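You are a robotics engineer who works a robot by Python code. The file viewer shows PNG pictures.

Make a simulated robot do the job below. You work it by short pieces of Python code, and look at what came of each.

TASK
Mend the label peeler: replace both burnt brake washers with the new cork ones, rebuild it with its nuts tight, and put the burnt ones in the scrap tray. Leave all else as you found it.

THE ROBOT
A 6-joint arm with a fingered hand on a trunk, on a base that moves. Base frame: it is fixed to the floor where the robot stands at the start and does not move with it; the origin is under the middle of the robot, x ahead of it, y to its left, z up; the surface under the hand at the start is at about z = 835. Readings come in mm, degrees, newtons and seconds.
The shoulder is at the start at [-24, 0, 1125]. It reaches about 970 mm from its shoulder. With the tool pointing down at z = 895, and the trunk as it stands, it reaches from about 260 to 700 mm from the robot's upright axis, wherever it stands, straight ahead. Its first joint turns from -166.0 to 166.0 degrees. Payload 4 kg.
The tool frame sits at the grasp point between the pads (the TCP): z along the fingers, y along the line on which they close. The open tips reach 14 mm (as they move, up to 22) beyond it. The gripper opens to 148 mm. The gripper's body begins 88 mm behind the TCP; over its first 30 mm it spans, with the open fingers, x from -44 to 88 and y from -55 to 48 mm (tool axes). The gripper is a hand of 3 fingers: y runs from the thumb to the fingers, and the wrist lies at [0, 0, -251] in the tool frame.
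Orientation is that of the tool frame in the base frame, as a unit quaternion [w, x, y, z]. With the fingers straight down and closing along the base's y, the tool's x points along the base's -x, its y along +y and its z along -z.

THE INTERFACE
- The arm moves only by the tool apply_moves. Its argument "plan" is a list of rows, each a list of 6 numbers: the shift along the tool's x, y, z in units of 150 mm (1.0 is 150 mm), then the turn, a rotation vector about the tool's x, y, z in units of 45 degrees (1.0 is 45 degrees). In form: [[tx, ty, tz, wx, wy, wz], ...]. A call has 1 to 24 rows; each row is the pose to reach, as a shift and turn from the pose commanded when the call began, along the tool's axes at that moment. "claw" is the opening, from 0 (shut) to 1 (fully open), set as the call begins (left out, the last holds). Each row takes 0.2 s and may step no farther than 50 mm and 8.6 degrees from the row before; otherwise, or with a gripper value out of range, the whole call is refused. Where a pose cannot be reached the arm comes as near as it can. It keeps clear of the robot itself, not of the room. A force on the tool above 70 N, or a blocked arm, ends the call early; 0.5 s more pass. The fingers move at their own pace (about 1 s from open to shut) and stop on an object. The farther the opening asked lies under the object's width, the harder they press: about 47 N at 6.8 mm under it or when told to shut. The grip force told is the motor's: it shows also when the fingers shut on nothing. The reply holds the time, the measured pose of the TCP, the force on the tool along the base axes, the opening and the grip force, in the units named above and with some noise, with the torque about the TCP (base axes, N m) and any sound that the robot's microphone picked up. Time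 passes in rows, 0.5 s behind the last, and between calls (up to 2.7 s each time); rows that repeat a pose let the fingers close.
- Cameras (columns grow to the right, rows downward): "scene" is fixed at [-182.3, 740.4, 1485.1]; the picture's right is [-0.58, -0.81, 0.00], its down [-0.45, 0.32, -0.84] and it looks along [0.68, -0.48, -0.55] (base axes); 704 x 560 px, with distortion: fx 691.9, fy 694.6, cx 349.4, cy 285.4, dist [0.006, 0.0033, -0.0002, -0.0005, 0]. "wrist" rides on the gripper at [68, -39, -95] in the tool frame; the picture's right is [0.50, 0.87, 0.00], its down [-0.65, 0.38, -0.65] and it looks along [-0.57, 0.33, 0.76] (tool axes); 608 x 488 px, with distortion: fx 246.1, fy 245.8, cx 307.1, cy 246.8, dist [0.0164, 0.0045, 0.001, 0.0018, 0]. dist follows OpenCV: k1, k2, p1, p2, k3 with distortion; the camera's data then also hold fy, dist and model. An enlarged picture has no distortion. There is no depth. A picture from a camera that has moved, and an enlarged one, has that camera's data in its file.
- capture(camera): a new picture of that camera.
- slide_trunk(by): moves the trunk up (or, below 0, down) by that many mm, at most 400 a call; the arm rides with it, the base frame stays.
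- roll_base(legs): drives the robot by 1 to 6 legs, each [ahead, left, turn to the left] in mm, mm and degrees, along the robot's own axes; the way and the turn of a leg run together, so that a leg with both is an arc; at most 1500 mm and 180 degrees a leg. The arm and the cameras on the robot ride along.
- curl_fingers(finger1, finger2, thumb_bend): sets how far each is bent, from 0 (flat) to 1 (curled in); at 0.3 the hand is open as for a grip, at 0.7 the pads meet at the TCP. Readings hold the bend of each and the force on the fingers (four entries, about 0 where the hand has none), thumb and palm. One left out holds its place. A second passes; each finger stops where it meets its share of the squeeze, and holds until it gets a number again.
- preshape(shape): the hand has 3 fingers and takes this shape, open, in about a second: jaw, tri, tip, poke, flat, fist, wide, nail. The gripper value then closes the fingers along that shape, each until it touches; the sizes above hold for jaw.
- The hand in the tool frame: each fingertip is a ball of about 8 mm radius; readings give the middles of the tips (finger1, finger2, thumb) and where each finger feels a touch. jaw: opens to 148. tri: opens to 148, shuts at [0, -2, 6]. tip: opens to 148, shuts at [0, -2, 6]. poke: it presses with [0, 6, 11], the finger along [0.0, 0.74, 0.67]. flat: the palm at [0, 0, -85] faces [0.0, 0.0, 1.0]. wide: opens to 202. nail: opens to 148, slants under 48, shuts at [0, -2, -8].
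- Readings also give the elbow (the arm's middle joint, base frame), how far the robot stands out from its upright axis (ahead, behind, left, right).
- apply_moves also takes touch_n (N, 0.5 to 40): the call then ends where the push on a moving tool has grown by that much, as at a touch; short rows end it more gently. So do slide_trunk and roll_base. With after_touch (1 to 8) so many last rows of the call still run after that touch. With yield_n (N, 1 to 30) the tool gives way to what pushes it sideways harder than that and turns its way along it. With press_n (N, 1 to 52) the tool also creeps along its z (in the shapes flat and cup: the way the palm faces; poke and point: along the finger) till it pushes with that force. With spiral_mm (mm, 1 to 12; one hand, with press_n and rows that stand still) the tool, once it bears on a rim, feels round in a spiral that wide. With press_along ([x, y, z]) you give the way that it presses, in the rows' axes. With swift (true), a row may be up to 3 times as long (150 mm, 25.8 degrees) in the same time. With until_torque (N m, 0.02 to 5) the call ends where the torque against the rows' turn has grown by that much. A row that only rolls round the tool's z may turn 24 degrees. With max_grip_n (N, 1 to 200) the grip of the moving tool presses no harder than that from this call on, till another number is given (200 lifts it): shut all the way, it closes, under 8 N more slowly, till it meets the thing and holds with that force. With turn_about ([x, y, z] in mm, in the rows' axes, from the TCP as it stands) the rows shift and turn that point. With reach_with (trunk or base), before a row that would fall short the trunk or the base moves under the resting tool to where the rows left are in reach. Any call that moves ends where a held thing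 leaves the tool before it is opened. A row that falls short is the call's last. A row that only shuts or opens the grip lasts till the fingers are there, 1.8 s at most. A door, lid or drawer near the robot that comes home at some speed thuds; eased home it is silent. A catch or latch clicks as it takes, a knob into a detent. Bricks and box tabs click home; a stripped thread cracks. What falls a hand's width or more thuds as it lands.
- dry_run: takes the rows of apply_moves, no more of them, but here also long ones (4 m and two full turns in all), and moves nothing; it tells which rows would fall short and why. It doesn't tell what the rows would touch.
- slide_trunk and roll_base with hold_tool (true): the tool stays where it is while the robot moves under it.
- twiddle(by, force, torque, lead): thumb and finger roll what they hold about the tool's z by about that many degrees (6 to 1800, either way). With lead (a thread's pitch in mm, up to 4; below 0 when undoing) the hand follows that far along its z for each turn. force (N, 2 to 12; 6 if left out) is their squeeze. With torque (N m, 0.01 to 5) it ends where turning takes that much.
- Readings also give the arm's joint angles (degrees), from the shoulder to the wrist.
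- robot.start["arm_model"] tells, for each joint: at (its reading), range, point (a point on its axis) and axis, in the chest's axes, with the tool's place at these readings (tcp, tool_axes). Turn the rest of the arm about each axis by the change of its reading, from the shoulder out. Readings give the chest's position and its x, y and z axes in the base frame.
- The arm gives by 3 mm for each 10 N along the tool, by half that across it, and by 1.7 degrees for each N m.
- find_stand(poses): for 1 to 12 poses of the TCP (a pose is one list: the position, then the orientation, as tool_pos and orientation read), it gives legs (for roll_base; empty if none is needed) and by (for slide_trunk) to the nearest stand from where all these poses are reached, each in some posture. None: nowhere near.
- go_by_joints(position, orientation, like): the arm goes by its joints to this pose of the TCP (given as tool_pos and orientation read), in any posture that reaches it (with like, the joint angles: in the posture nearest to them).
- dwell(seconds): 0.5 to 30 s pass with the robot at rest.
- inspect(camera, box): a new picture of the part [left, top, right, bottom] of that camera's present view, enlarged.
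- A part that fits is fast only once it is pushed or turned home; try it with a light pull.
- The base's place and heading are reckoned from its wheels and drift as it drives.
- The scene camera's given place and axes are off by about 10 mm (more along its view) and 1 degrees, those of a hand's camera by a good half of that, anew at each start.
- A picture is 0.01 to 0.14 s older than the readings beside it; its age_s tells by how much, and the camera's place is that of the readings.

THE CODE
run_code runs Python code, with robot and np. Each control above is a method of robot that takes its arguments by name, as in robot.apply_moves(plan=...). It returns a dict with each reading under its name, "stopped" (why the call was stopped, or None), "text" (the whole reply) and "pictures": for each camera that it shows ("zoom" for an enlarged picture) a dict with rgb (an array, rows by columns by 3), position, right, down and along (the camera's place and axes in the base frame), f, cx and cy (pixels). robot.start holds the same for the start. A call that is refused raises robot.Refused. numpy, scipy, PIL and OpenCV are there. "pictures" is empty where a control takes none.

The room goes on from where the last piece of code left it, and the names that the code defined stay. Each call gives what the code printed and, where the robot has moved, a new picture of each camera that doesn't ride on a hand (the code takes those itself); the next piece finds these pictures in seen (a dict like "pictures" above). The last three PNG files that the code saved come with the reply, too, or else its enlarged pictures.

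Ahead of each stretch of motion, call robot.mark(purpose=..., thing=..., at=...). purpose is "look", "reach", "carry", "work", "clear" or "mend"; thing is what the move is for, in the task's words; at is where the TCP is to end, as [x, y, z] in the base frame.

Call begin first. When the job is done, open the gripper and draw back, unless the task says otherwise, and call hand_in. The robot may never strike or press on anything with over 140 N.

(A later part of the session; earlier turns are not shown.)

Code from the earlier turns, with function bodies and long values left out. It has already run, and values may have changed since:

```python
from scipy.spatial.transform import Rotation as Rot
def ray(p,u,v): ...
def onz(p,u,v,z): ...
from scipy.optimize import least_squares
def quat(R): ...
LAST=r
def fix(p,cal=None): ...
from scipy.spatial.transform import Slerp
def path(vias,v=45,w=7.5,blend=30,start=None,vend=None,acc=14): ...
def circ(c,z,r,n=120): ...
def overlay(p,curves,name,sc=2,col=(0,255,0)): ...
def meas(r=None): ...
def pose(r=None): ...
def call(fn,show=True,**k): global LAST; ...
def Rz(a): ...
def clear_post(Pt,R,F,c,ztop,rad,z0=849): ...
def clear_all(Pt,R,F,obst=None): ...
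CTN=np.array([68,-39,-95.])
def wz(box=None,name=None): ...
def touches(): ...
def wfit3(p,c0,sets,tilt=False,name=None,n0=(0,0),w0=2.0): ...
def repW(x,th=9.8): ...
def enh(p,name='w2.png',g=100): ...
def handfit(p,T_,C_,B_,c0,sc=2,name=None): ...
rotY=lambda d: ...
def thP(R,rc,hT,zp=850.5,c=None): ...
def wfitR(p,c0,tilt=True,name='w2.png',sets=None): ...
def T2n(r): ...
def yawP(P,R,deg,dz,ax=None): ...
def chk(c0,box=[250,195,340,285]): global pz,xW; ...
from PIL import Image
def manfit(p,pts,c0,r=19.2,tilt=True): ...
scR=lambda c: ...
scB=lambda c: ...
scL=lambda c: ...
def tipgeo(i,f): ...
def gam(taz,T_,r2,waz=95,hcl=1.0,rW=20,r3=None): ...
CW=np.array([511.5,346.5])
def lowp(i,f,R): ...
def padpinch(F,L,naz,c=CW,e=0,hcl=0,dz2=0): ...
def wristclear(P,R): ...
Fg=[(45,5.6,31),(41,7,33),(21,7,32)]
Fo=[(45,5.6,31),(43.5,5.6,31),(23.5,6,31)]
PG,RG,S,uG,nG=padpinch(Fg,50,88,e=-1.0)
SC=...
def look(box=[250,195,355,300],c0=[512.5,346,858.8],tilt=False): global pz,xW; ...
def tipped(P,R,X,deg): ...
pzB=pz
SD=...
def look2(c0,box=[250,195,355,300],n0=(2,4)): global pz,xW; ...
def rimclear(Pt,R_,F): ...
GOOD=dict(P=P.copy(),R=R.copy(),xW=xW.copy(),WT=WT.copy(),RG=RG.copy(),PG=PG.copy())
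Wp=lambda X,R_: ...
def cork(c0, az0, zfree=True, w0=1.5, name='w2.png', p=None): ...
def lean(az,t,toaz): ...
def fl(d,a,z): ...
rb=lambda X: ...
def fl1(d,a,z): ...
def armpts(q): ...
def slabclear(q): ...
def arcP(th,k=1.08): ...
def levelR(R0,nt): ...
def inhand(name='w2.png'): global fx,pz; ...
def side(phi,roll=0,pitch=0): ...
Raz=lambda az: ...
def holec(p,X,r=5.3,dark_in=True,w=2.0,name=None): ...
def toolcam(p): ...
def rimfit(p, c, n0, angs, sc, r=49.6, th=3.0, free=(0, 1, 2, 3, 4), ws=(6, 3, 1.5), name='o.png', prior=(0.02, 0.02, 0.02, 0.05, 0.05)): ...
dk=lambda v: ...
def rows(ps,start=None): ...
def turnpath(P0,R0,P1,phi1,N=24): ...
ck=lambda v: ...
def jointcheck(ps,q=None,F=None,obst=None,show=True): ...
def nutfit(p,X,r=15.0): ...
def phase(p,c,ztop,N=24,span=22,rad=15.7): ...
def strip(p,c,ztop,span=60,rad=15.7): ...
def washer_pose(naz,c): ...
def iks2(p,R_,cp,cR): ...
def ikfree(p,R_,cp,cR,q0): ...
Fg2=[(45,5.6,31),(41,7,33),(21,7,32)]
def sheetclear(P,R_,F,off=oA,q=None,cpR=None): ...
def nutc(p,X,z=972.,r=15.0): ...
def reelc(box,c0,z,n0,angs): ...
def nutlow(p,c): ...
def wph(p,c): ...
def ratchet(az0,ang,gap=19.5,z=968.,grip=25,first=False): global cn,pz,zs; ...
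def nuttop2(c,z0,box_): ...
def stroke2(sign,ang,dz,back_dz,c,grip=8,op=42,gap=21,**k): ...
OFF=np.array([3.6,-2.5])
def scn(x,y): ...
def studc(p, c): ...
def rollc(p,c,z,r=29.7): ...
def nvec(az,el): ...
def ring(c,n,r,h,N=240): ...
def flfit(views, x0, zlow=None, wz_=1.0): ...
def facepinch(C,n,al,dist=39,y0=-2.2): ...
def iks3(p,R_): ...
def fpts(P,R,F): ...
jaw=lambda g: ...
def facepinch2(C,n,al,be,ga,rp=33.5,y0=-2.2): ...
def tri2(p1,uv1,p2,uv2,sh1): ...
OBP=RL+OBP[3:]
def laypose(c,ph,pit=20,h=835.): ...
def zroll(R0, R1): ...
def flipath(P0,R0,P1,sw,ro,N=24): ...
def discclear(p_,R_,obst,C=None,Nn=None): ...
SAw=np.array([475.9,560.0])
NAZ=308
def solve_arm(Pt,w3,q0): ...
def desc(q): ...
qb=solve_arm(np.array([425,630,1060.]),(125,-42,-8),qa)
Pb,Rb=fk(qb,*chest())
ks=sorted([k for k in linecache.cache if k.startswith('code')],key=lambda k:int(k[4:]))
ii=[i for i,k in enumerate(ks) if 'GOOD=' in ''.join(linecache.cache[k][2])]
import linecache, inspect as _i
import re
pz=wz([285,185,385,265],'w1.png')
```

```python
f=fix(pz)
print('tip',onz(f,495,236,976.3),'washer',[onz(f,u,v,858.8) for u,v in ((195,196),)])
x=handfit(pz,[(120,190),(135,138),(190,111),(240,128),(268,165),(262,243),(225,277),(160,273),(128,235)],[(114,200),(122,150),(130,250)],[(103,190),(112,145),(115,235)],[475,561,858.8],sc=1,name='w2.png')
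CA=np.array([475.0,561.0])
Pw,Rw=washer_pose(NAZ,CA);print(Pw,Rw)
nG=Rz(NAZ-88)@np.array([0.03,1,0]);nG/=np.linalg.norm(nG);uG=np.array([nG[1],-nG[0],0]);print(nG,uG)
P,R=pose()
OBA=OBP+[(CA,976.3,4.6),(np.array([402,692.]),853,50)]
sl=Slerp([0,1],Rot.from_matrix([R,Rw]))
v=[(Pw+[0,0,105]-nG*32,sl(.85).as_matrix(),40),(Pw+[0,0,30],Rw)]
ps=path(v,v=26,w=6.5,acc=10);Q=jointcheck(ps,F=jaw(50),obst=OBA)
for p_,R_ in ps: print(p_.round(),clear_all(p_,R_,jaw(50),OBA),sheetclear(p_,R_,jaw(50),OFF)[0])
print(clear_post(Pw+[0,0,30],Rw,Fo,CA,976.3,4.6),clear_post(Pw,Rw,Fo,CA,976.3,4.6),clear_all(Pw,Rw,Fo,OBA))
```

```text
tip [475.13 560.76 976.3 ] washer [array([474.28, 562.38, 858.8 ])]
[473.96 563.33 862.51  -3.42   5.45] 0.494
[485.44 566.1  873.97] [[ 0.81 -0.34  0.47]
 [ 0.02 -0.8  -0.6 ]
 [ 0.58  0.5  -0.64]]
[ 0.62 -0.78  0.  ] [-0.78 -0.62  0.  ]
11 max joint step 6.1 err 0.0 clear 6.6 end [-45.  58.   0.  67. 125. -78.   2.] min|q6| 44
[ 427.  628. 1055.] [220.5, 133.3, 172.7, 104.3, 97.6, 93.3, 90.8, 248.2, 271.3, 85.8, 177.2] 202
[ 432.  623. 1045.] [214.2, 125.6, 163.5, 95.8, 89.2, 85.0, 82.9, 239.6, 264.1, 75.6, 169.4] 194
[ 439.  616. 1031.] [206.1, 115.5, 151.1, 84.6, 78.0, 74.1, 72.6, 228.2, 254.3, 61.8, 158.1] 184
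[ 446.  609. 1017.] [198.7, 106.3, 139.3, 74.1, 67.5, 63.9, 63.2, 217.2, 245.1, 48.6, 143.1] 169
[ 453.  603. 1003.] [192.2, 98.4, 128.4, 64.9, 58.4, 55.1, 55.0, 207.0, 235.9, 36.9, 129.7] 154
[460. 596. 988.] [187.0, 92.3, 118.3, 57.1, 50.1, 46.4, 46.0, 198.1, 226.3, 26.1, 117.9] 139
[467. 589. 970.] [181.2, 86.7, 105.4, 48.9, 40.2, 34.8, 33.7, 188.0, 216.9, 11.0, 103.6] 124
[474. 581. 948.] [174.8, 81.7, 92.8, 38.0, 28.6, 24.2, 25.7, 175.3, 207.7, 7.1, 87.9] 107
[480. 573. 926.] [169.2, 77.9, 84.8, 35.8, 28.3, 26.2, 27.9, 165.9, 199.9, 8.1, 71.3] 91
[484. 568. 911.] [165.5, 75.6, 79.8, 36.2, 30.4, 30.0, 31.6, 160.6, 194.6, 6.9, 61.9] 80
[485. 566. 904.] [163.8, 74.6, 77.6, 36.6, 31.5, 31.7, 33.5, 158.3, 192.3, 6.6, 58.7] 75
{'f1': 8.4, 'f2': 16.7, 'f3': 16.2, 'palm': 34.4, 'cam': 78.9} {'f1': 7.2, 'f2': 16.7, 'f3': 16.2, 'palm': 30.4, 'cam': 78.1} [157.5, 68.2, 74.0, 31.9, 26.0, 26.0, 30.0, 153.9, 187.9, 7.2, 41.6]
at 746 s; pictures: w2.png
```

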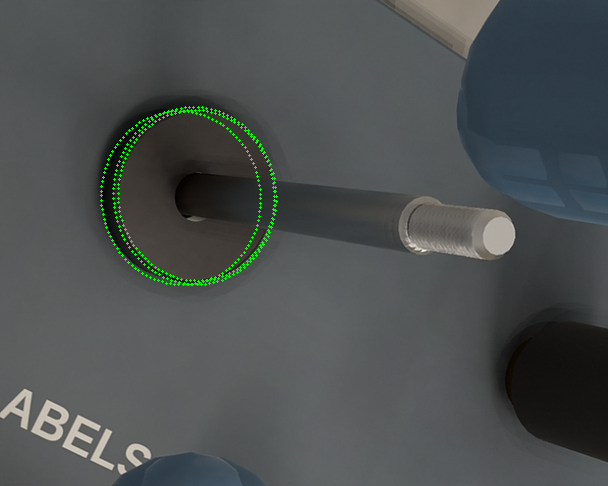

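```python
v=[(Pw+[0,0,105]-nG*32-uG*3,sl(.85).as_matrix(),40),(Pw+[0,0,22]-uG*2.5,Rw)]
ps=path(v,v=26,w=6.5,acc=10);Q=jointcheck(ps,F=jaw(50),obst=OBA)
r=call('apply_moves',plan=rows(ps),max_grip_n=10)
r=call('curl_fingers',finger1=0.5,finger2=0.512,thumb_bend=0.615)
def rotsets(S_,d): return [(a+d,)+tuple(t) for a,*t in S_]
SC0=SC;SD0=SD
SC=rotsets(SC0,NAZ-88);SD=rotsets(SD0,NAZ-88)
pz=wz([250,195,355,300]);enh(pz,'w1.png');wz(None,'w0.png');
print(LAST['fingertips'],LAST['robot x, y, heading'])
```

```text
11 max joint step 6.4 err 0.0 clear 4.2 end [-45.  59.   0.  66. 125. -77.   2.] min|q6| 44
t 749.1 pos [488.1 567.6 896.2] az -113.5 z [ 464. -610. -642.] F [0.2, 0.1, -0.5] T [0.01, 0.01, -0.01] gap 51.0 grip 0.0 stop 
   tips [[29.3, 16.4, 6.1], [-28.8, 16.5, 4.5], [0.1, -33.4, 6.5]] bend [0.57, 0.57, 0.56] ff [0.0, 0.0, 0.0, 0.1, 0.0, 0.0] q [-45.1, 59.0, 0.0, 65.8, 125.4, -77.8, 1.7]
   est [487.68 567.63 896.06] innov [ 0.7  -0.04  0.23]
t 750.0 pos [488.1 567.9 896.4] az -113.5 z [ 466. -609. -642.] F [1.3, -0.9, -0.6] T [0.0, 0.0, 0.03] gap 45.3 grip 0.1 stop 
   tips [[38.9, 22.2, 4.8], [-37.2, 20.9, 5.6], [-0.2, -24.1, 5.9]] bend [0.5, 0.51, 0.61] ff [0.0, 0.0, 0.0, 0.0, 0.0, 0.0] q [-45.1, 58.9, 0.0, 65.8, 125.4, -77.7, 1.6]
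   >> mean force: [0.14, 0.17, 0.05]
   est [487.85 567.74 896.2 ] innov [0.42 0.27 0.34]
[[38.9, 22.2, 4.8], [-37.2, 20.9, 5.6], [-0.2, -24.1, 5.9]] [15.8, 210.7, 8.3]
at 750 s; pictures: scene, w1.png, w0.png
```

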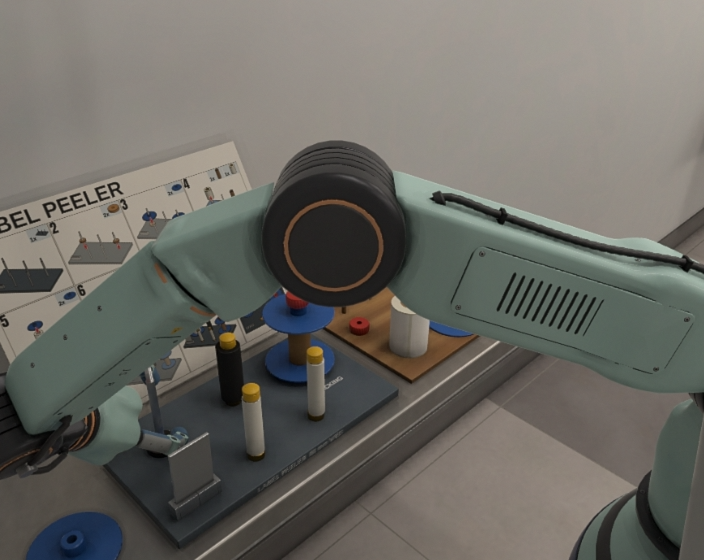

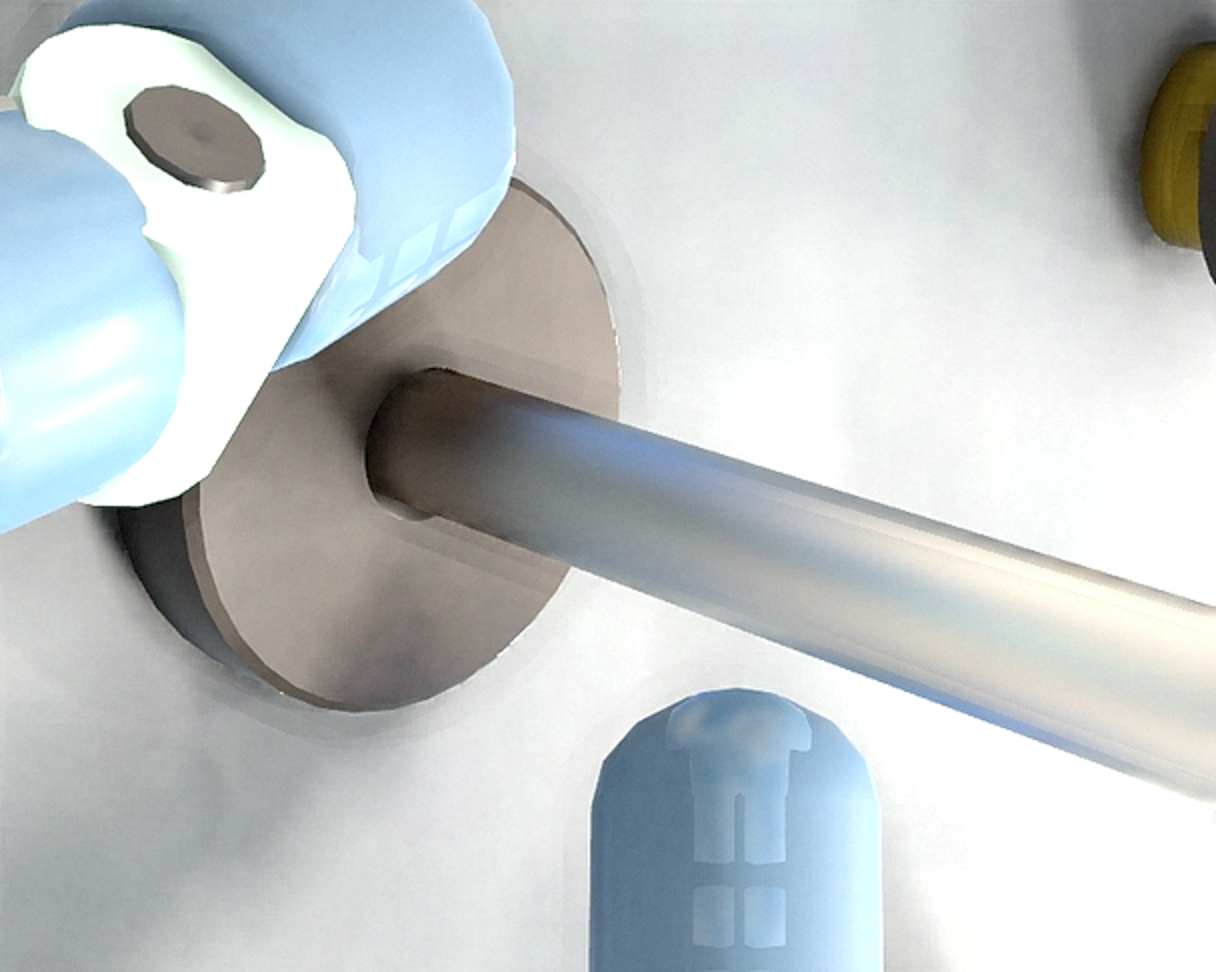

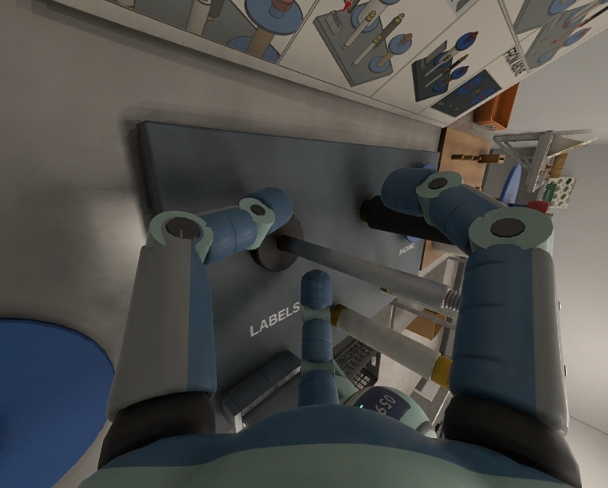

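```python
T_=[(201,520),(212,585),(245,650),(300,695),(360,707),(430,693),(500,652),(555,590),(615,400),(612,330),(590,260),(550,205)]
C_=[(187,525),(198,590),(230,652),(275,690)];B_=[(120,525),(140,575),(185,635),(230,668)]
x=handfit(pz,T_,C_,B_,[475,561,858.8],name='w2.png')
xs=[wfit3(pz,np.array(c0),SC,tilt=False,w0=1.0) for c0 in (x[:3],[475,561,859],[474,562,859])];print(xs)
P,R=pose();print([P+R@np.array(t)-x[:3] for t in LAST['fingertips'][1:]])
print(clear_post(P,R,Fo,x[:2],976.3,4.6))
for d in (0,10,22): print(d,clear_post(P+uG*2.5-[0,0,d],R,Fo,x[:2],976.3,4.6))
```

```text
[476.91 558.55 859.8    0.84  -1.43] 0.188
[(array([477.1 , 558.52, 859.72,   0.  ,   0.  ]), np.float64(0.096), 53), (array([472.65, 556.28, 854.32,   0.  ,   0.  ]), np.float64(0.164), 53), (array([474.52, 562.72, 859.28,   0.  ,   0.  ]), np.float64(0.216), 53)]
[array([-23.94, -11.32,  21.72]), array([21.82, 24.72, 20.4 ])]
{'f1': 10.7, 'f2': 14.3, 'f3': 19.5, 'palm': 34.9, 'cam': 82.6}
0 {'f1': 8.2, 'f2': 16.7, 'f3': 17.0, 'palm': 34.7, 'cam': 80.5}
10 {'f1': 8.2, 'f2': 16.7, 'f3': 17.0, 'palm': 33.5, 'cam': 80.4}
22 {'f1': 8.2, 'f2': 16.7, 'f3': 17.0, 'palm': 33.5, 'cam': 80.4}
at 750 s; pictures: w2.png
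```

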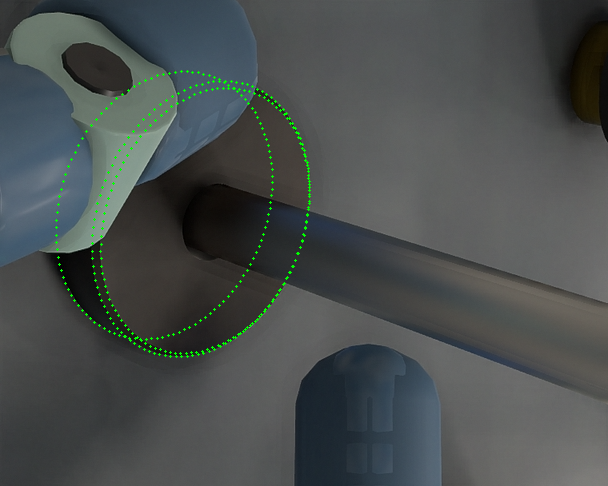

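```python
def toolof(p):
    M=np.stack([p['right'],p['down'],p['along']],1).astype(float);U,_,Vt=np.linalg.svd(M);return U@Vt
Mt=meas()[1].T@toolof(pz)      # zoom-camera axes in tool frame (same box)
print(pzB['rgb'].shape,pzB['f'],pzB['cx'],pzB['cy'],pz['f'],pz['cx'],pz['cy'])
RB=toolof(pzB)@Mt.T;PB=pzB['position']-RB@CTN
print(PB,RB,np.degrees(Rot.from_matrix(RB@GOOD['RG'].T).as_rotvec()))
o=[wfit3(pzB,np.array([511.,346,858.8])+d,SC0,tilt=False,w0=1.0) for d in [(0,0,0),(1.2,0,0),(-1.2,0,0),(0,1.2,0),(0,-1.2,0),(0,0,1.2),(0,0,-1.2)]]
o.sort(key=lambda v:v[1]);print(o[:3]);xB=wfit3(pzB,o[0][0][:3],SC0,tilt=False,w0=.6,name='w2.png')[0];enh(pzB,'w1.png')
Qz=Rz(NAZ-88);xA=np.array([477.05,558.55,858.8+.0])
PT=xA+Qz@(PB-xB[:3]);RT=Qz@RB;print(PT,pose()[0])
for r2,r3 in ((42.7,24.1),(40,21),(38,19),(35,16)):
    for i,f_ in ((1,(r2,5.6,31)),(2,(r3,5.9,31))):
        T,V,K=tipgeo(i,f_);Vw=PT+V@RT.T;Tw=PT+RT@T
        print((r2,r3),i,'nail radial',np.round(np.linalg.norm(Vw[:,:2]-xA[:2],axis=1)-20,1),'z',np.round(Vw[:,2]-849.8,1),'tip rad',round(np.linalg.norm(Tw[:2]-xA[:2])-28,1),'z',round(Tw[2]-858.8,1),'low',round(PT[2]+lowp(i,f_,RT)-849.8,1),'n',round((Tw-xA)@nG,1))
```

```text
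(486, 608, 3) 1139.8 325.4 240.0 1139.8 325.4 240.0
[503.   345.37 880.24] [[-0.61  0.79  0.01]
 [ 0.52  0.39  0.76]
 [ 0.6   0.47 -0.65]] [-0.36  1.78 -0.23]
[(array([506.02, 343.02, 865.48,   0.  ,   0.  ]), np.float64(0.185), 53), (array([508.85, 344.06, 861.83,   0.  ,   0.  ]), np.float64(0.189), 53), (array([508.74, 344.04, 861.7 ,   0.  ,   0.  ]), np.float64(0.193), 53)]
[480.69 558.24 873.23] [487.85 567.74 896.2 ]
(42.7, 24.1) 1 nail radial [19.5 15.3 26.  22.5] z [ 5.5 -1.5  6.8 -0.4] tip rad 9.2 z -1.2 low -1.5 n -2.8
(42.7, 24.1) 2 nail radial [-1.4  5.6  4.9 10.6] z [-0.6  5.4 -0.8  5.3] tip rad -6.3 z -0.8 low -0.8 n -3.0
(40, 21) 1 nail radial [17.2 12.8 23.5 20. ] z [ 6.3 -0.8  7.6  0.4] tip rad 6.7 z -0.5 low -0.8 n -2.2
(40, 21) 2 nail radial [-3.7  3.6  2.3  8.2] z [0.9 6.9 0.6 6.7] tip rad -8.8 z 0.7 low 0.6 n -1.7
(38, 19) 1 nail radial [15.4 11.  21.6 18.1] z [ 6.9 -0.2  8.1  0.9] tip rad 4.8 z 0.1 low -0.2 n -1.8
(38, 19) 2 nail radial [-5.   2.5  0.6  6.7] z [1.9 7.8 1.6 7.7] tip rad -10.5 z 1.6 low 1.6 n -0.9
(35, 16) 1 nail radial [12.9  8.3 18.9 15.2] z [7.7 0.6 9.  1.8] tip rad 1.9 z 0.9 low 0.6 n -1.1
(35, 16) 2 nail radial [-6.9  0.8 -1.9  4.5] z [3.3 9.2 3.  9.1] tip rad -12.8 z 3.1 low 3.0 n 0.4
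at 750 s; pictures: w2.png, w1.png
```

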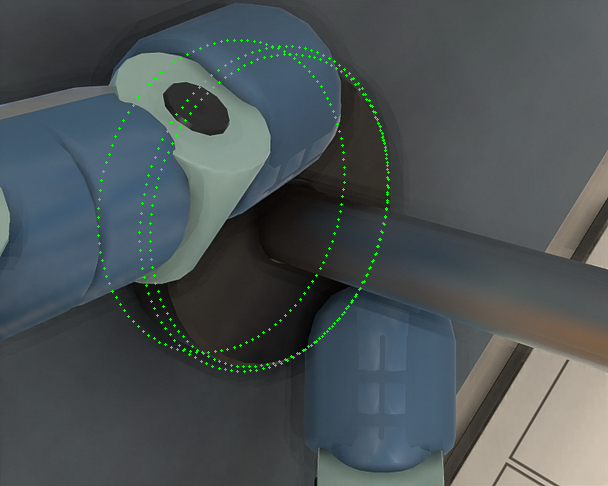

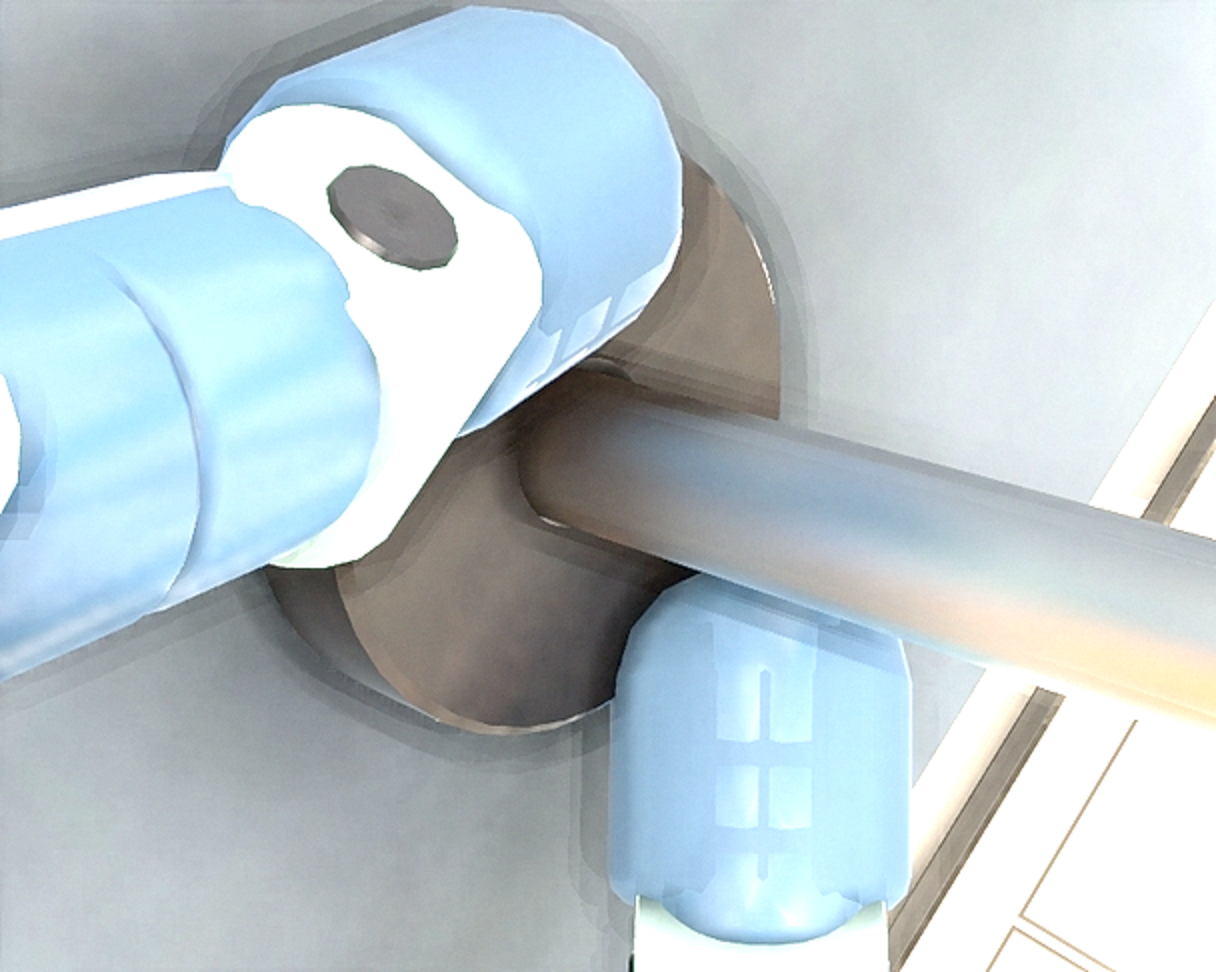

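```python
T_=[(346,580),(362,630),(400,682),(460,716),(520,727),(575,716),(605,703),(778,400),(777,330),(765,265),(738,210),(705,172)]
C_=[(335,580),(352,636),(392,690)];B_=[(268,575),(285,620),(320,665),(365,697)]
def handfit0(p,T_,C_,B_,c0,sc=2,name=None):
    f=fix(p);o=f['position'];Ds=[np.array([ray(f,u/sc-.25,v/sc-.25)[1] for u,v in S]).reshape(-1,3) for S in (T_,C_,B_)]
    def res(y):
        return np.concatenate([np.linalg.norm((o+D*((y[2]+h_-o[2])/D[:,2])[:,None])[:,:2]-y[:2],axis=1)-r_ for D,r_,h_ in zip(Ds,(19.2,20,20),(0,-.8,-9))])
    s=least_squares(res,c0);x=s.x
    if name: overlay(p,[circ([0,0],h_,r_)+x for r_,h_ in ((19.2,0),(20,-.8),(20,-9))],name,sc=1)
    print(x,np.std(s.fun).round(3));return x
xB=handfit0(pzB,T_,C_,B_,[511,346,858.8],name='w2.png');handfit(pzB,T_,C_,B_,[511,346,858.8])
print(wfit3(pzB,xB,SC0,tilt=False,w0=.4))
xA=handfit0(pz,[(201,520),(212,585),(245,650),(300,695),(360,707),(430,693),(500,652),(555,590),(615,400),(612,330),(590,260),(550,205)],[(187,525),(198,590),(230,652),(275,690)],[(120,525),(140,575),(185,635),(230,668)],[477,558,859])
def report(PT,RT,xA):
  for r2,r3 in ((42.7,24.1),(40,21),(38,19),(35,16),(33.8,13)):
    for i,f_ in ((1,(r2,5.6,31)),(2,(r3,5.9,31))):
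        T,V,K=tipgeo(i,f_);Vw=PT+V@RT.T;Tw=PT+RT@T
        print((r2,r3),i,'nail radial',np.round(np.linalg.norm(Vw[:,:2]-xA[:2],axis=1)-20,1),'z',np.round(Vw[:,2]-xA[2]+9,1),'tip rad',round(np.linalg.norm(Tw[:2]-xA[:2])-28,1),'z',round(Tw[2]-xA[2],1),'low',round(PT[2]+lowp(i,f_,RT)-xA[2]+9,1),'n',round((Tw-xA)@nG,1))
PT=xA+Qz@(PB-xB[:3]);print(PT);report(PT,RT,xA)
```

```text
[510.85 346.1  861.24] 0.278
[510.74 345.88 861.72  -0.2    2.14] 0.251
(array([512.12, 346.96, 859.89,   0.  ,   0.  ]), np.float64(0.089), 53)
[477.03 558.44 859.48] 0.221
[482.57 564.05 878.48]
(42.7, 24.1) 1 nail radial [13.9 10.3 20.8 18. ] z [10.1  3.  11.4  4.2] tip rad 4.6 z 3.3 low 3.0 n -6.3
(42.7, 24.1) 2 nail radial [ 3.8 10.1 10.8 16. ] z [ 4.  10.   3.7  9.8] tip rad -0.6 z 3.8 low 3.7 n -6.5
(40, 21) 1 nail radial [11.5  7.7 18.3 15.4] z [10.9  3.8 12.2  4.9] tip rad 2.0 z 4.1 low 3.8 n -5.7
(40, 21) 2 nail radial [ 1.3  7.9  8.1 13.5] z [ 5.5 11.5  5.2 11.3] tip rad -3.2 z 5.3 low 5.2 n -5.2
(38, 19) 1 nail radial [ 9.7  5.8 16.4 13.5] z [11.4  4.4 12.7  5.5] tip rad 0.1 z 4.7 low 4.4 n -5.2
(38, 19) 2 nail radial [-0.2  6.5  6.4 11.9] z [ 6.4 12.4  6.2 12.3] tip rad -4.9 z 6.2 low 6.2 n -4.3
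(35, 16) 1 nail radial [ 7.1  3.  13.6 10.6] z [12.3  5.2 13.6  6.3] tip rad -2.8 z 5.5 low 5.2 n -4.6
(35, 16) 2 nail radial [-2.5  4.5  3.8  9.5] z [ 7.8 13.8  7.6 13.7] tip rad -7.4 z 7.6 low 7.6 n -3.1
(33.8, 13) 1 nail radial [ 6.   1.9 12.5  9.5] z [12.6  5.5 13.9  6.7] tip rad -4.0 z 5.9 low 5.5 n -4.3
(33.8, 13) 2 nail radial [-4.7  2.6  1.3  7.1] z [ 9.3 15.2  9.  15.1] tip rad -9.9 z 9.0 low 9.0 n -1.9
at 750 s; pictures: w2.png
```

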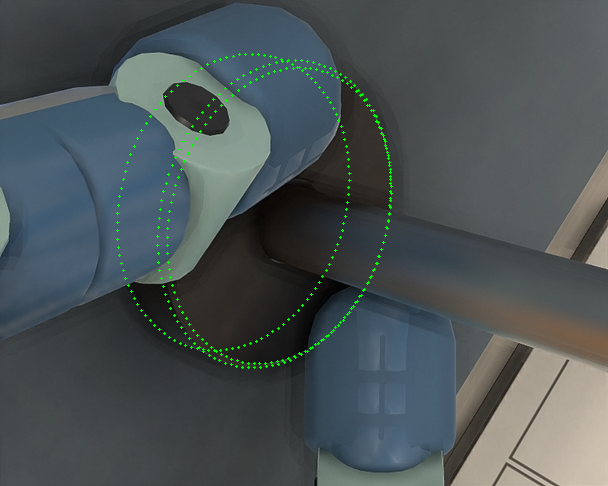

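```python
xB=np.array([512.12,346.96,859.89]);xA=np.array([477.1,558.52,859.72])
PT=xA+Qz@(PB-xB);print(PT);report(PT,RT,xA)
print(clear_post(PT,RT,Fo,xA[:2],976.3,4.6),clear_all(PT,RT,Fo,OBP))
P,R=pose()
ps=path([(PT+[0,0,7],RT,4),(PT,RT)],v=5,w=2,acc=3)
r=call('apply_moves',plan=rows(ps+[ps[-1]]),touch_n=1.8)
touches();look(c0=list(xA))
```

```text
[483.07 565.6  880.07]
(42.7, 24.1) 1 nail radial [12.6  9.1 19.6 17. ] z [11.5  4.4 12.7  5.5] tip rad 3.5 z 4.7 low 4.4 n -7.2
(42.7, 24.1) 2 nail radial [ 5.2 11.3 12.3 17.4] z [ 5.4 11.3  5.1 11.2] tip rad 0.8 z 5.1 low 5.1 n -7.4
(40, 21) 1 nail radial [10.2  6.6 17.1 14.4] z [12.2  5.2 13.5  6.3] tip rad 0.9 z 5.5 low 5.2 n -6.6
(40, 21) 2 nail radial [ 2.6  9.   9.6 14.8] z [ 6.8 12.8  6.6 12.7] tip rad -1.8 z 6.6 low 6.6 n -6.1
(38, 19) 1 nail radial [ 8.4  4.7 15.2 12.5] z [12.8  5.7 14.1  6.9] tip rad -1.0 z 6.0 low 5.7 n -6.1
(38, 19) 2 nail radial [ 1.   7.6  7.8 13.2] z [ 7.8 13.7  7.5 13.6] tip rad -3.5 z 7.6 low 7.5 n -5.2
(35, 16) 1 nail radial [ 5.7  1.8 12.4  9.6] z [13.6  6.6 14.9  7.7] tip rad -3.9 z 6.9 low 6.6 n -5.5
(35, 16) 2 nail radial [-1.3  5.5  5.3 10.8] z [ 9.2 15.2  8.9 15. ] tip rad -6.0 z 9.0 low 8.9 n -4.0
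(33.8, 13) 1 nail radial [ 4.6  0.7 11.2  8.5] z [14.   6.9 15.3  8. ] tip rad -5.0 z 7.2 low 6.9 n -5.2
(33.8, 13) 2 nail radial [-3.6  3.5  2.7  8.4] z [10.6 16.6 10.3 16.4] tip rad -8.5 z 10.4 low 10.3 n -2.8
{'f1': 2.9, 'f2': 19.2, 'f3': 15.2, 'palm': 33.6, 'cam': 76.3} [157.0, 67.1, 72.2, 29.6, 23.4, 23.4, 27.3, 152.6, 186.6]
t 751.2 pos [482.3 565.6 879.1] az -113.7 z [ 478. -591. -650.] F [-0.9, 0.2, -0.9] T [0.01, -0.01, -0.01] gap 45.9 grip 0.2 stop 
   tips [[38.9, 22.2, 4.8], [-37.2, 20.9, 5.6], [-0.2, -24.1, 5.9]] bend [0.5, 0.51, 0.61] ff [0.1, 0.0, 0.0, 0.0, 0.0, 0.0] q [-45.2, 59.0, 0.0, 68.8, 124.3, -74.9, 5.8]
   est [482.76 565.6  879.68] innov [-0.77  0.   -0.97]
  tips (world) [array([448.18, 545.53, 863.76]), array([493.96, 581.56, 864.34])]
(array([475.46, 554.48, 855.29,   0.  ,   0.  ]), np.float64(0.083), 53)
tips-washer [array([-27.28,  -8.95,   8.46]), array([18.5 , 27.08,  9.04])]
at 751 s; pictures: scene, w1.png, w2.png
```

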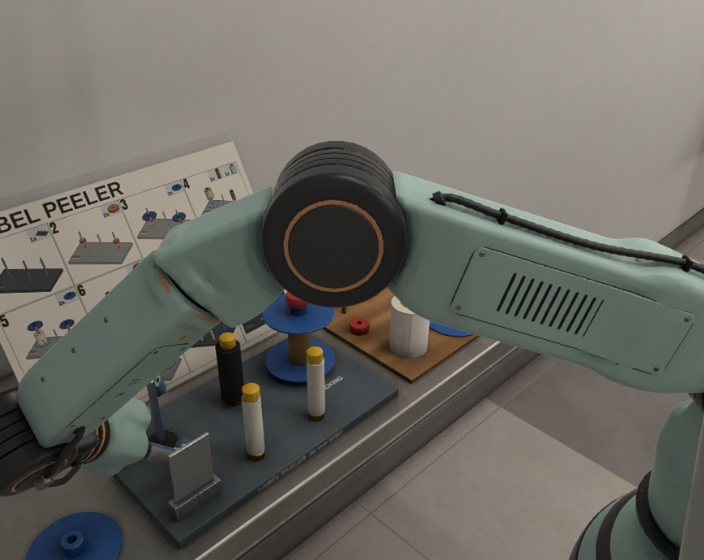

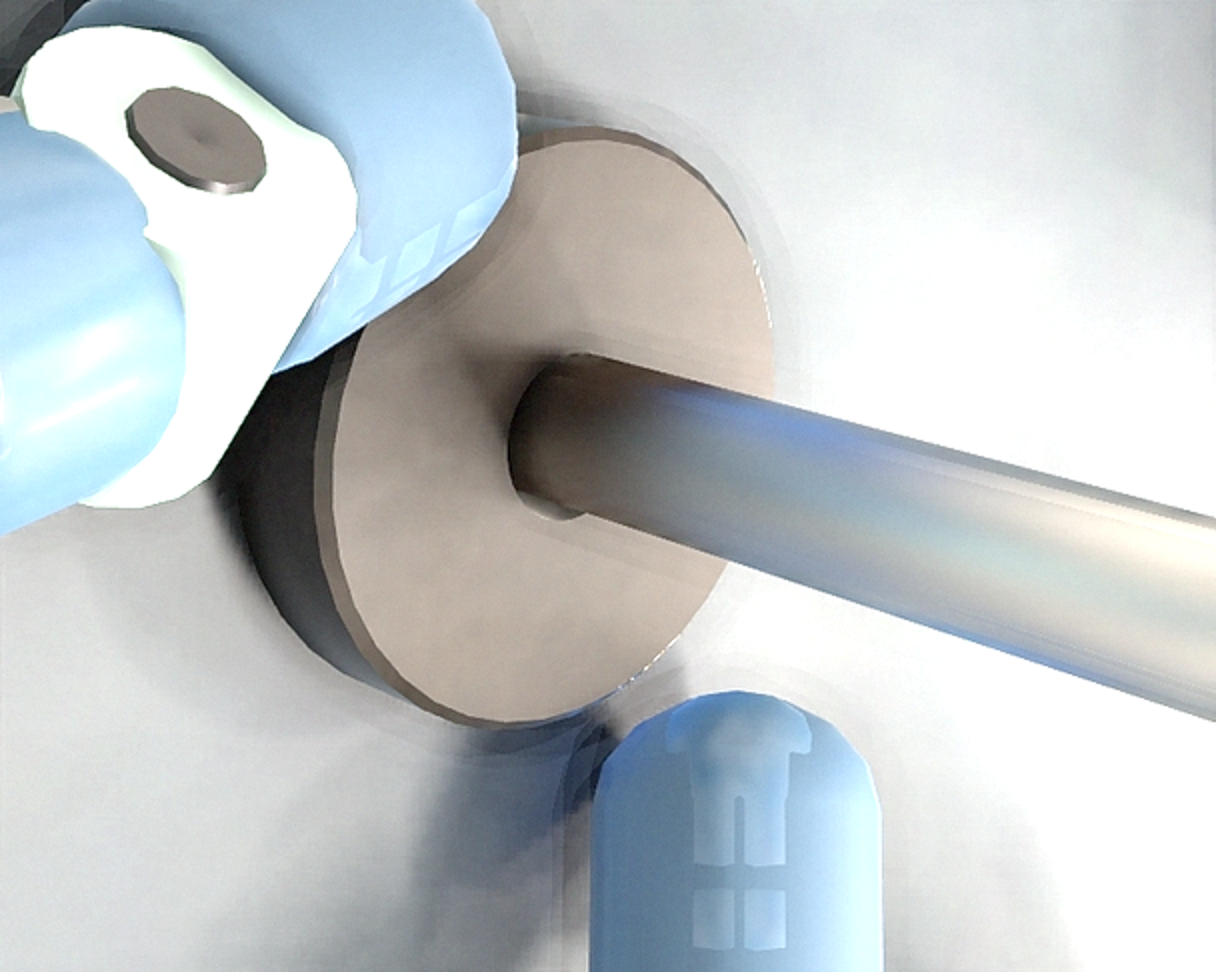

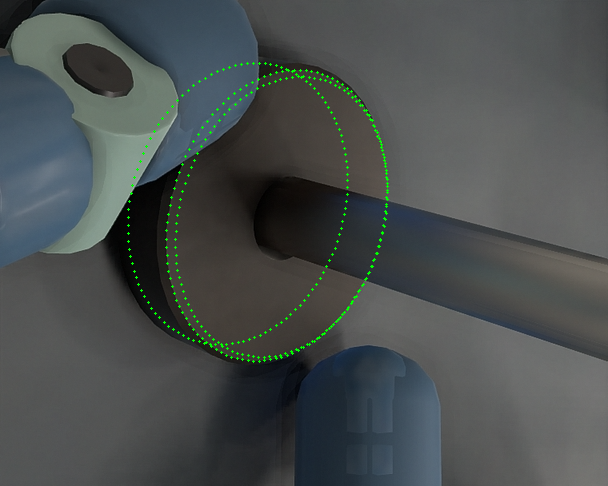

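```python
T_=[(358,350),(336,430),(333,520),(348,600),(390,670),(450,712),(500,721),(560,712),(620,686),(680,632),(725,565),(775,380),(770,310),(745,235),(700,178),(610,140),(550,145)]
C_=[(335,350),(317,440),(318,530),(336,612),(380,680),(600,126),(540,130)];B_=[(238,490),(250,560),(285,628),(330,668)]
xA2=handfit0(pz,T_,C_,B_,[477,558,859],name='w2.png');print(handfit(pz,T_,C_,B_,[477,558,859]))
print(wfit3(pz,xA2,SC,tilt=False,w0=.4))
P,R=pose();print(Qz.T@(P-xA2),PB-xB,np.degrees(Rot.from_matrix(meas()[1]@RT.T).as_rotvec()))
a=np.array(Image.open('w1.png')).astype(float);enh(pzB,'wb.png');b=np.array(Image.open('wb.png')).astype(float)
Image.fromarray(((a+b)/2).astype(np.uint8)).save('w0.png')
```

```text
[476.73 558.99 859.2 ] 0.157
[476.77 559.28 859.57   0.3   -1.19] 0.1
[476.77 559.28 859.57   0.3   -1.19]
(array([476.93, 558.94, 859.05,   0.  ,   0.  ]), np.float64(0.085), 53)
[-8.87 -1.19 20.48] [-9.12 -1.59 20.35] [-0.03  0.22 -0.12]
at 751 s; pictures: w2.png, wb.png, w0.png
```

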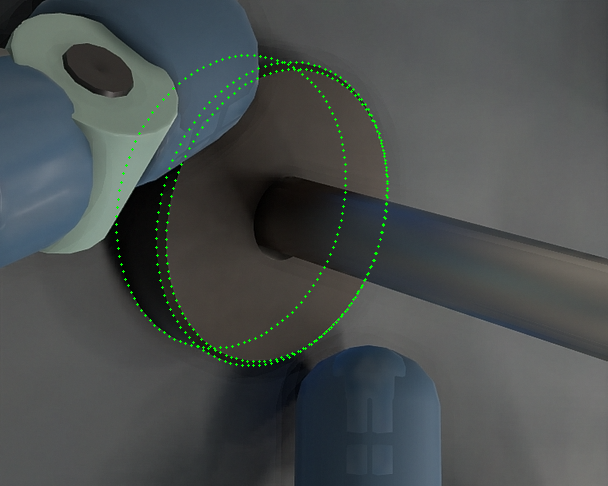

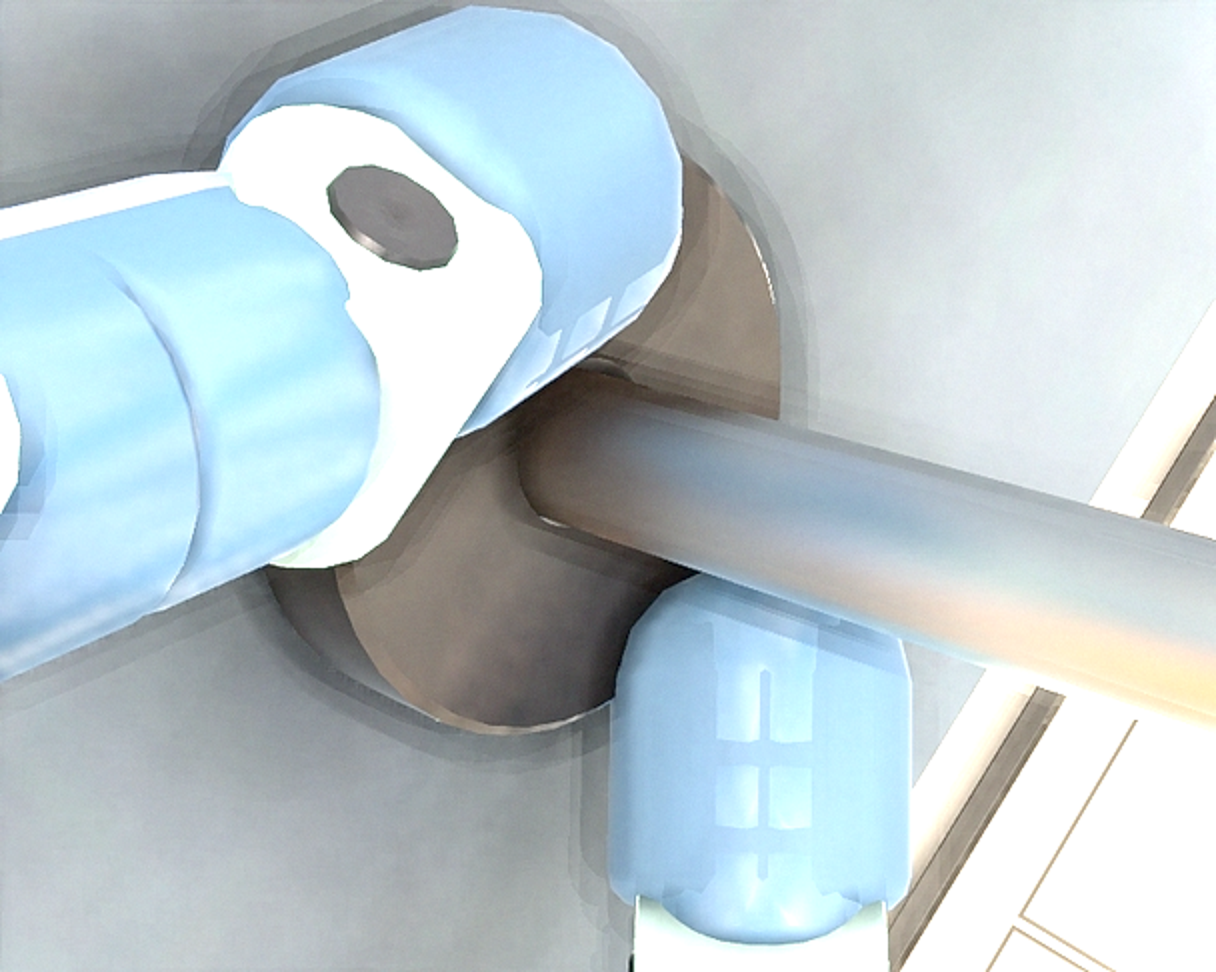

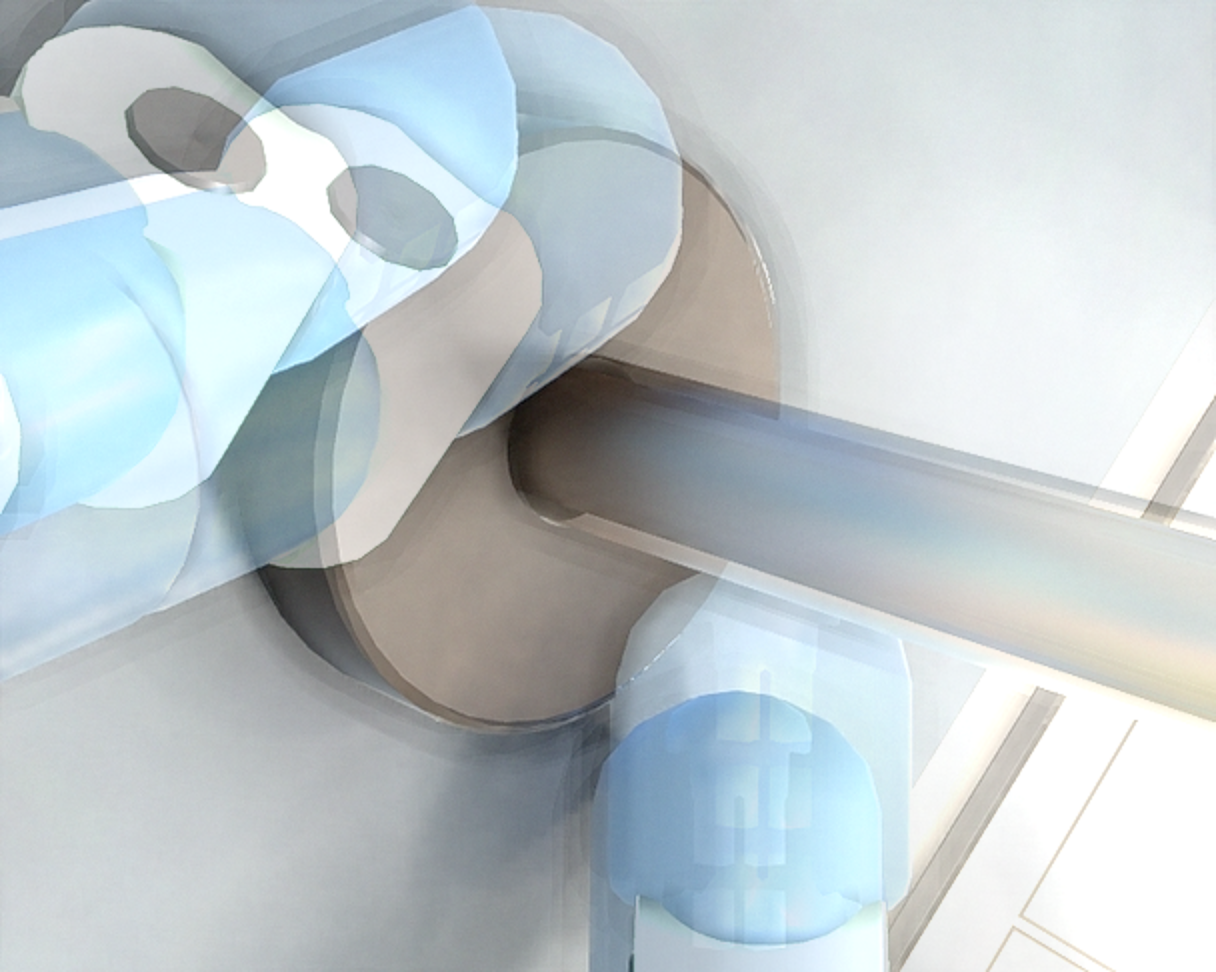

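```python
PCMD=pose()
r=call('curl_fingers',finger2=0.592,thumb_bend=0.672)
touches();pz=wz([250,195,355,300]);enh(pz,'w1.png')
P,R=pose();print([P+R@np.array(t)-xA2 for t in LAST['fingertips'][1:]])
```

```text
t 752.5 pos [482.2 565.6 879.5] az -113.7 z [ 478. -591. -650.] F [0.0, 1.2, 0.1] T [-0.01, 0.01, 0.01] gap 39.0 grip 3.2 stop 
   tips [[38.9, 22.2, 4.8], [-25.8, 16.1, 7.0], [-0.1, -14.9, 6.8]] bend [0.5, 0.57, 0.67] ff [0.1, 3.3, 0.0, 0.0, 3.1, 0.1] q [-45.2, 58.9, 0.0, 68.8, 124.4, -74.9, 5.7]
   >> mean force: [-0.1, 0.11, -0.21]
   >> touch: [-, [-28.8, 11.7, 14.3], [-5.2, -16.0, 15.4]]
   est [482.54 565.6  879.61] innov [-0.56  0.   -0.18]
  touch 1 from tip (world) [ 2.64 -0.76 -8.61] at [462.1  547.8  858.72]
  touch 2 from tip (world) [ 0.41 -4.18 -9.14] at [491.39 569.42 858.94]
  tips (world) [array([459.46, 548.56, 867.33]), array([490.98, 573.6 , 868.08])]
[array([-17.27, -10.43,   8.12]), array([14.25, 14.61,  8.88])]
at 752 s; pictures: scene, w1.png
```

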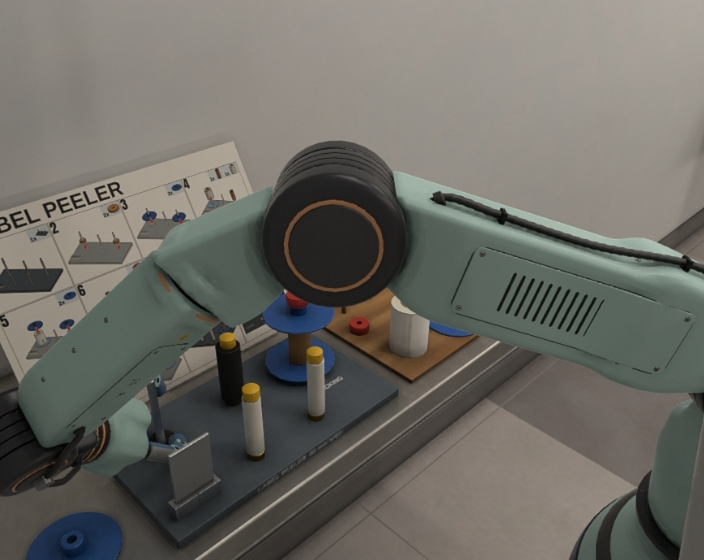

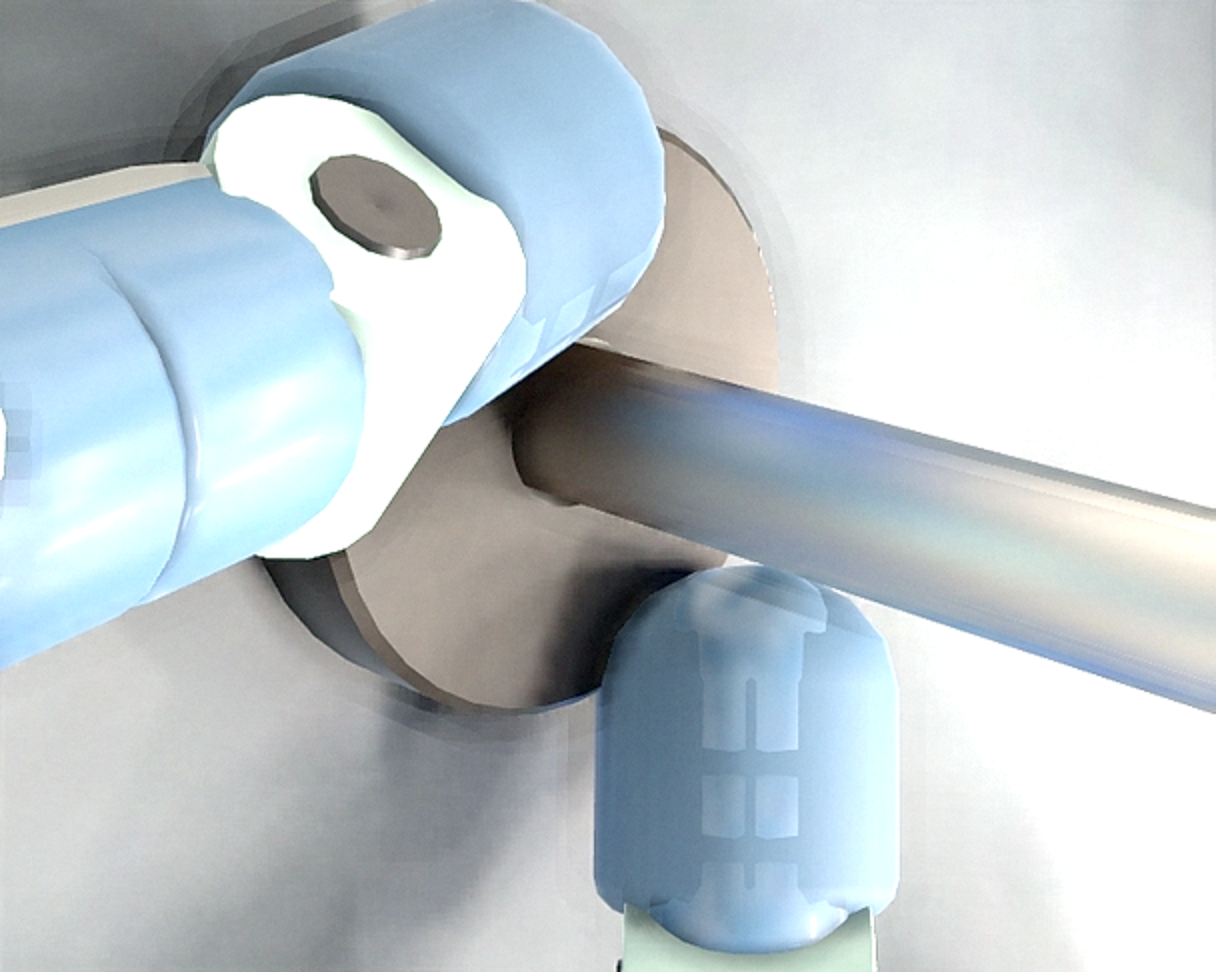

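```python
r=call('curl_fingers',finger2=0.599,thumb_bend=0.678)
touches();pz=wz([250,195,355,300]);enh(pz,'w0.png')
ff=LAST['finger forces']
if ff[1]>4 and ff[4]>4:
    P,R=pose()
    robot.mark(purpose='work',thing='burnt brake washer of the label reel',at=[float(v) for v in P+[0,0,5]])
    r=call('apply_moves',plan=rows([(P+[0,0,d],R) for d in (1,2.5,4,5,5)]))
    touches();pz=wz([250,195,355,300]);enh(pz,'w1.png')
```

```text
t 753.4 pos [482.  564.5 881.2] az -113.8 z [ 478. -593. -648.] F [2.4, 1.5, 1.8] T [-0.03, 0.01, -0.02] gap 38.3 grip 6.5 stop 
   tips [[38.9, 22.2, 4.8], [-26.6, 15.3, 6.7], [-0.4, -13.7, 4.7]] bend [0.5, 0.57, 0.66] ff [0.0, 5.7, 0.1, 0.0, 7.5, 0.1] q [-45.2, 59.0, 0.0, 68.7, 124.4, -75.0, 5.6]
   >> mean force: [1.11, 0.93, 0.95]
   >> touch: [-, [-30.5, 12.4, 15.0], [-4.8, -15.2, 13.7]]
   est [482.16 564.83 880.72] innov [-0.54 -1.1   1.59]
  touch 1 from tip (world) [ 1.86 -2.57 -9.08] at [460.43 546.05 858.73]
  touch 2 from tip (world) [ 1.3  -4.11 -9.17] at [490.24 568.98 861.77]
  tips (world) [array([458.57, 548.61, 867.81]), array([488.94, 573.09, 870.94])]
t 754.8 pos [481.3 564.5 884.5] az -113.5 z [ 480. -589. -650.] F [0.2, -1.3, -0.8] T [0.02, -0.01, -0.02] gap 37.7 grip 0.1 stop stopped in row 5: the held thing left the tool; the commanded pose is now the measured one
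   tips [[38.9, 22.2, 4.8], [-23.3, 16.0, 5.2], [0.1, -13.1, 6.9]] bend [0.5, 0.59, 0.67] ff [0.1, 0.1, 0.0, 0.1, 0.0, 0.0] q [-45.2, 58.3, 0.0, 69.5, 124.3, -74.9, 5.8]
   est [481.3 564.5 884.5] innov None
  tips (world) [array([459.45, 548.55, 874.8 ]), array([489.31, 571.02, 873.89])]
at 755 s; pictures: scene, w0.png, w1.png
```

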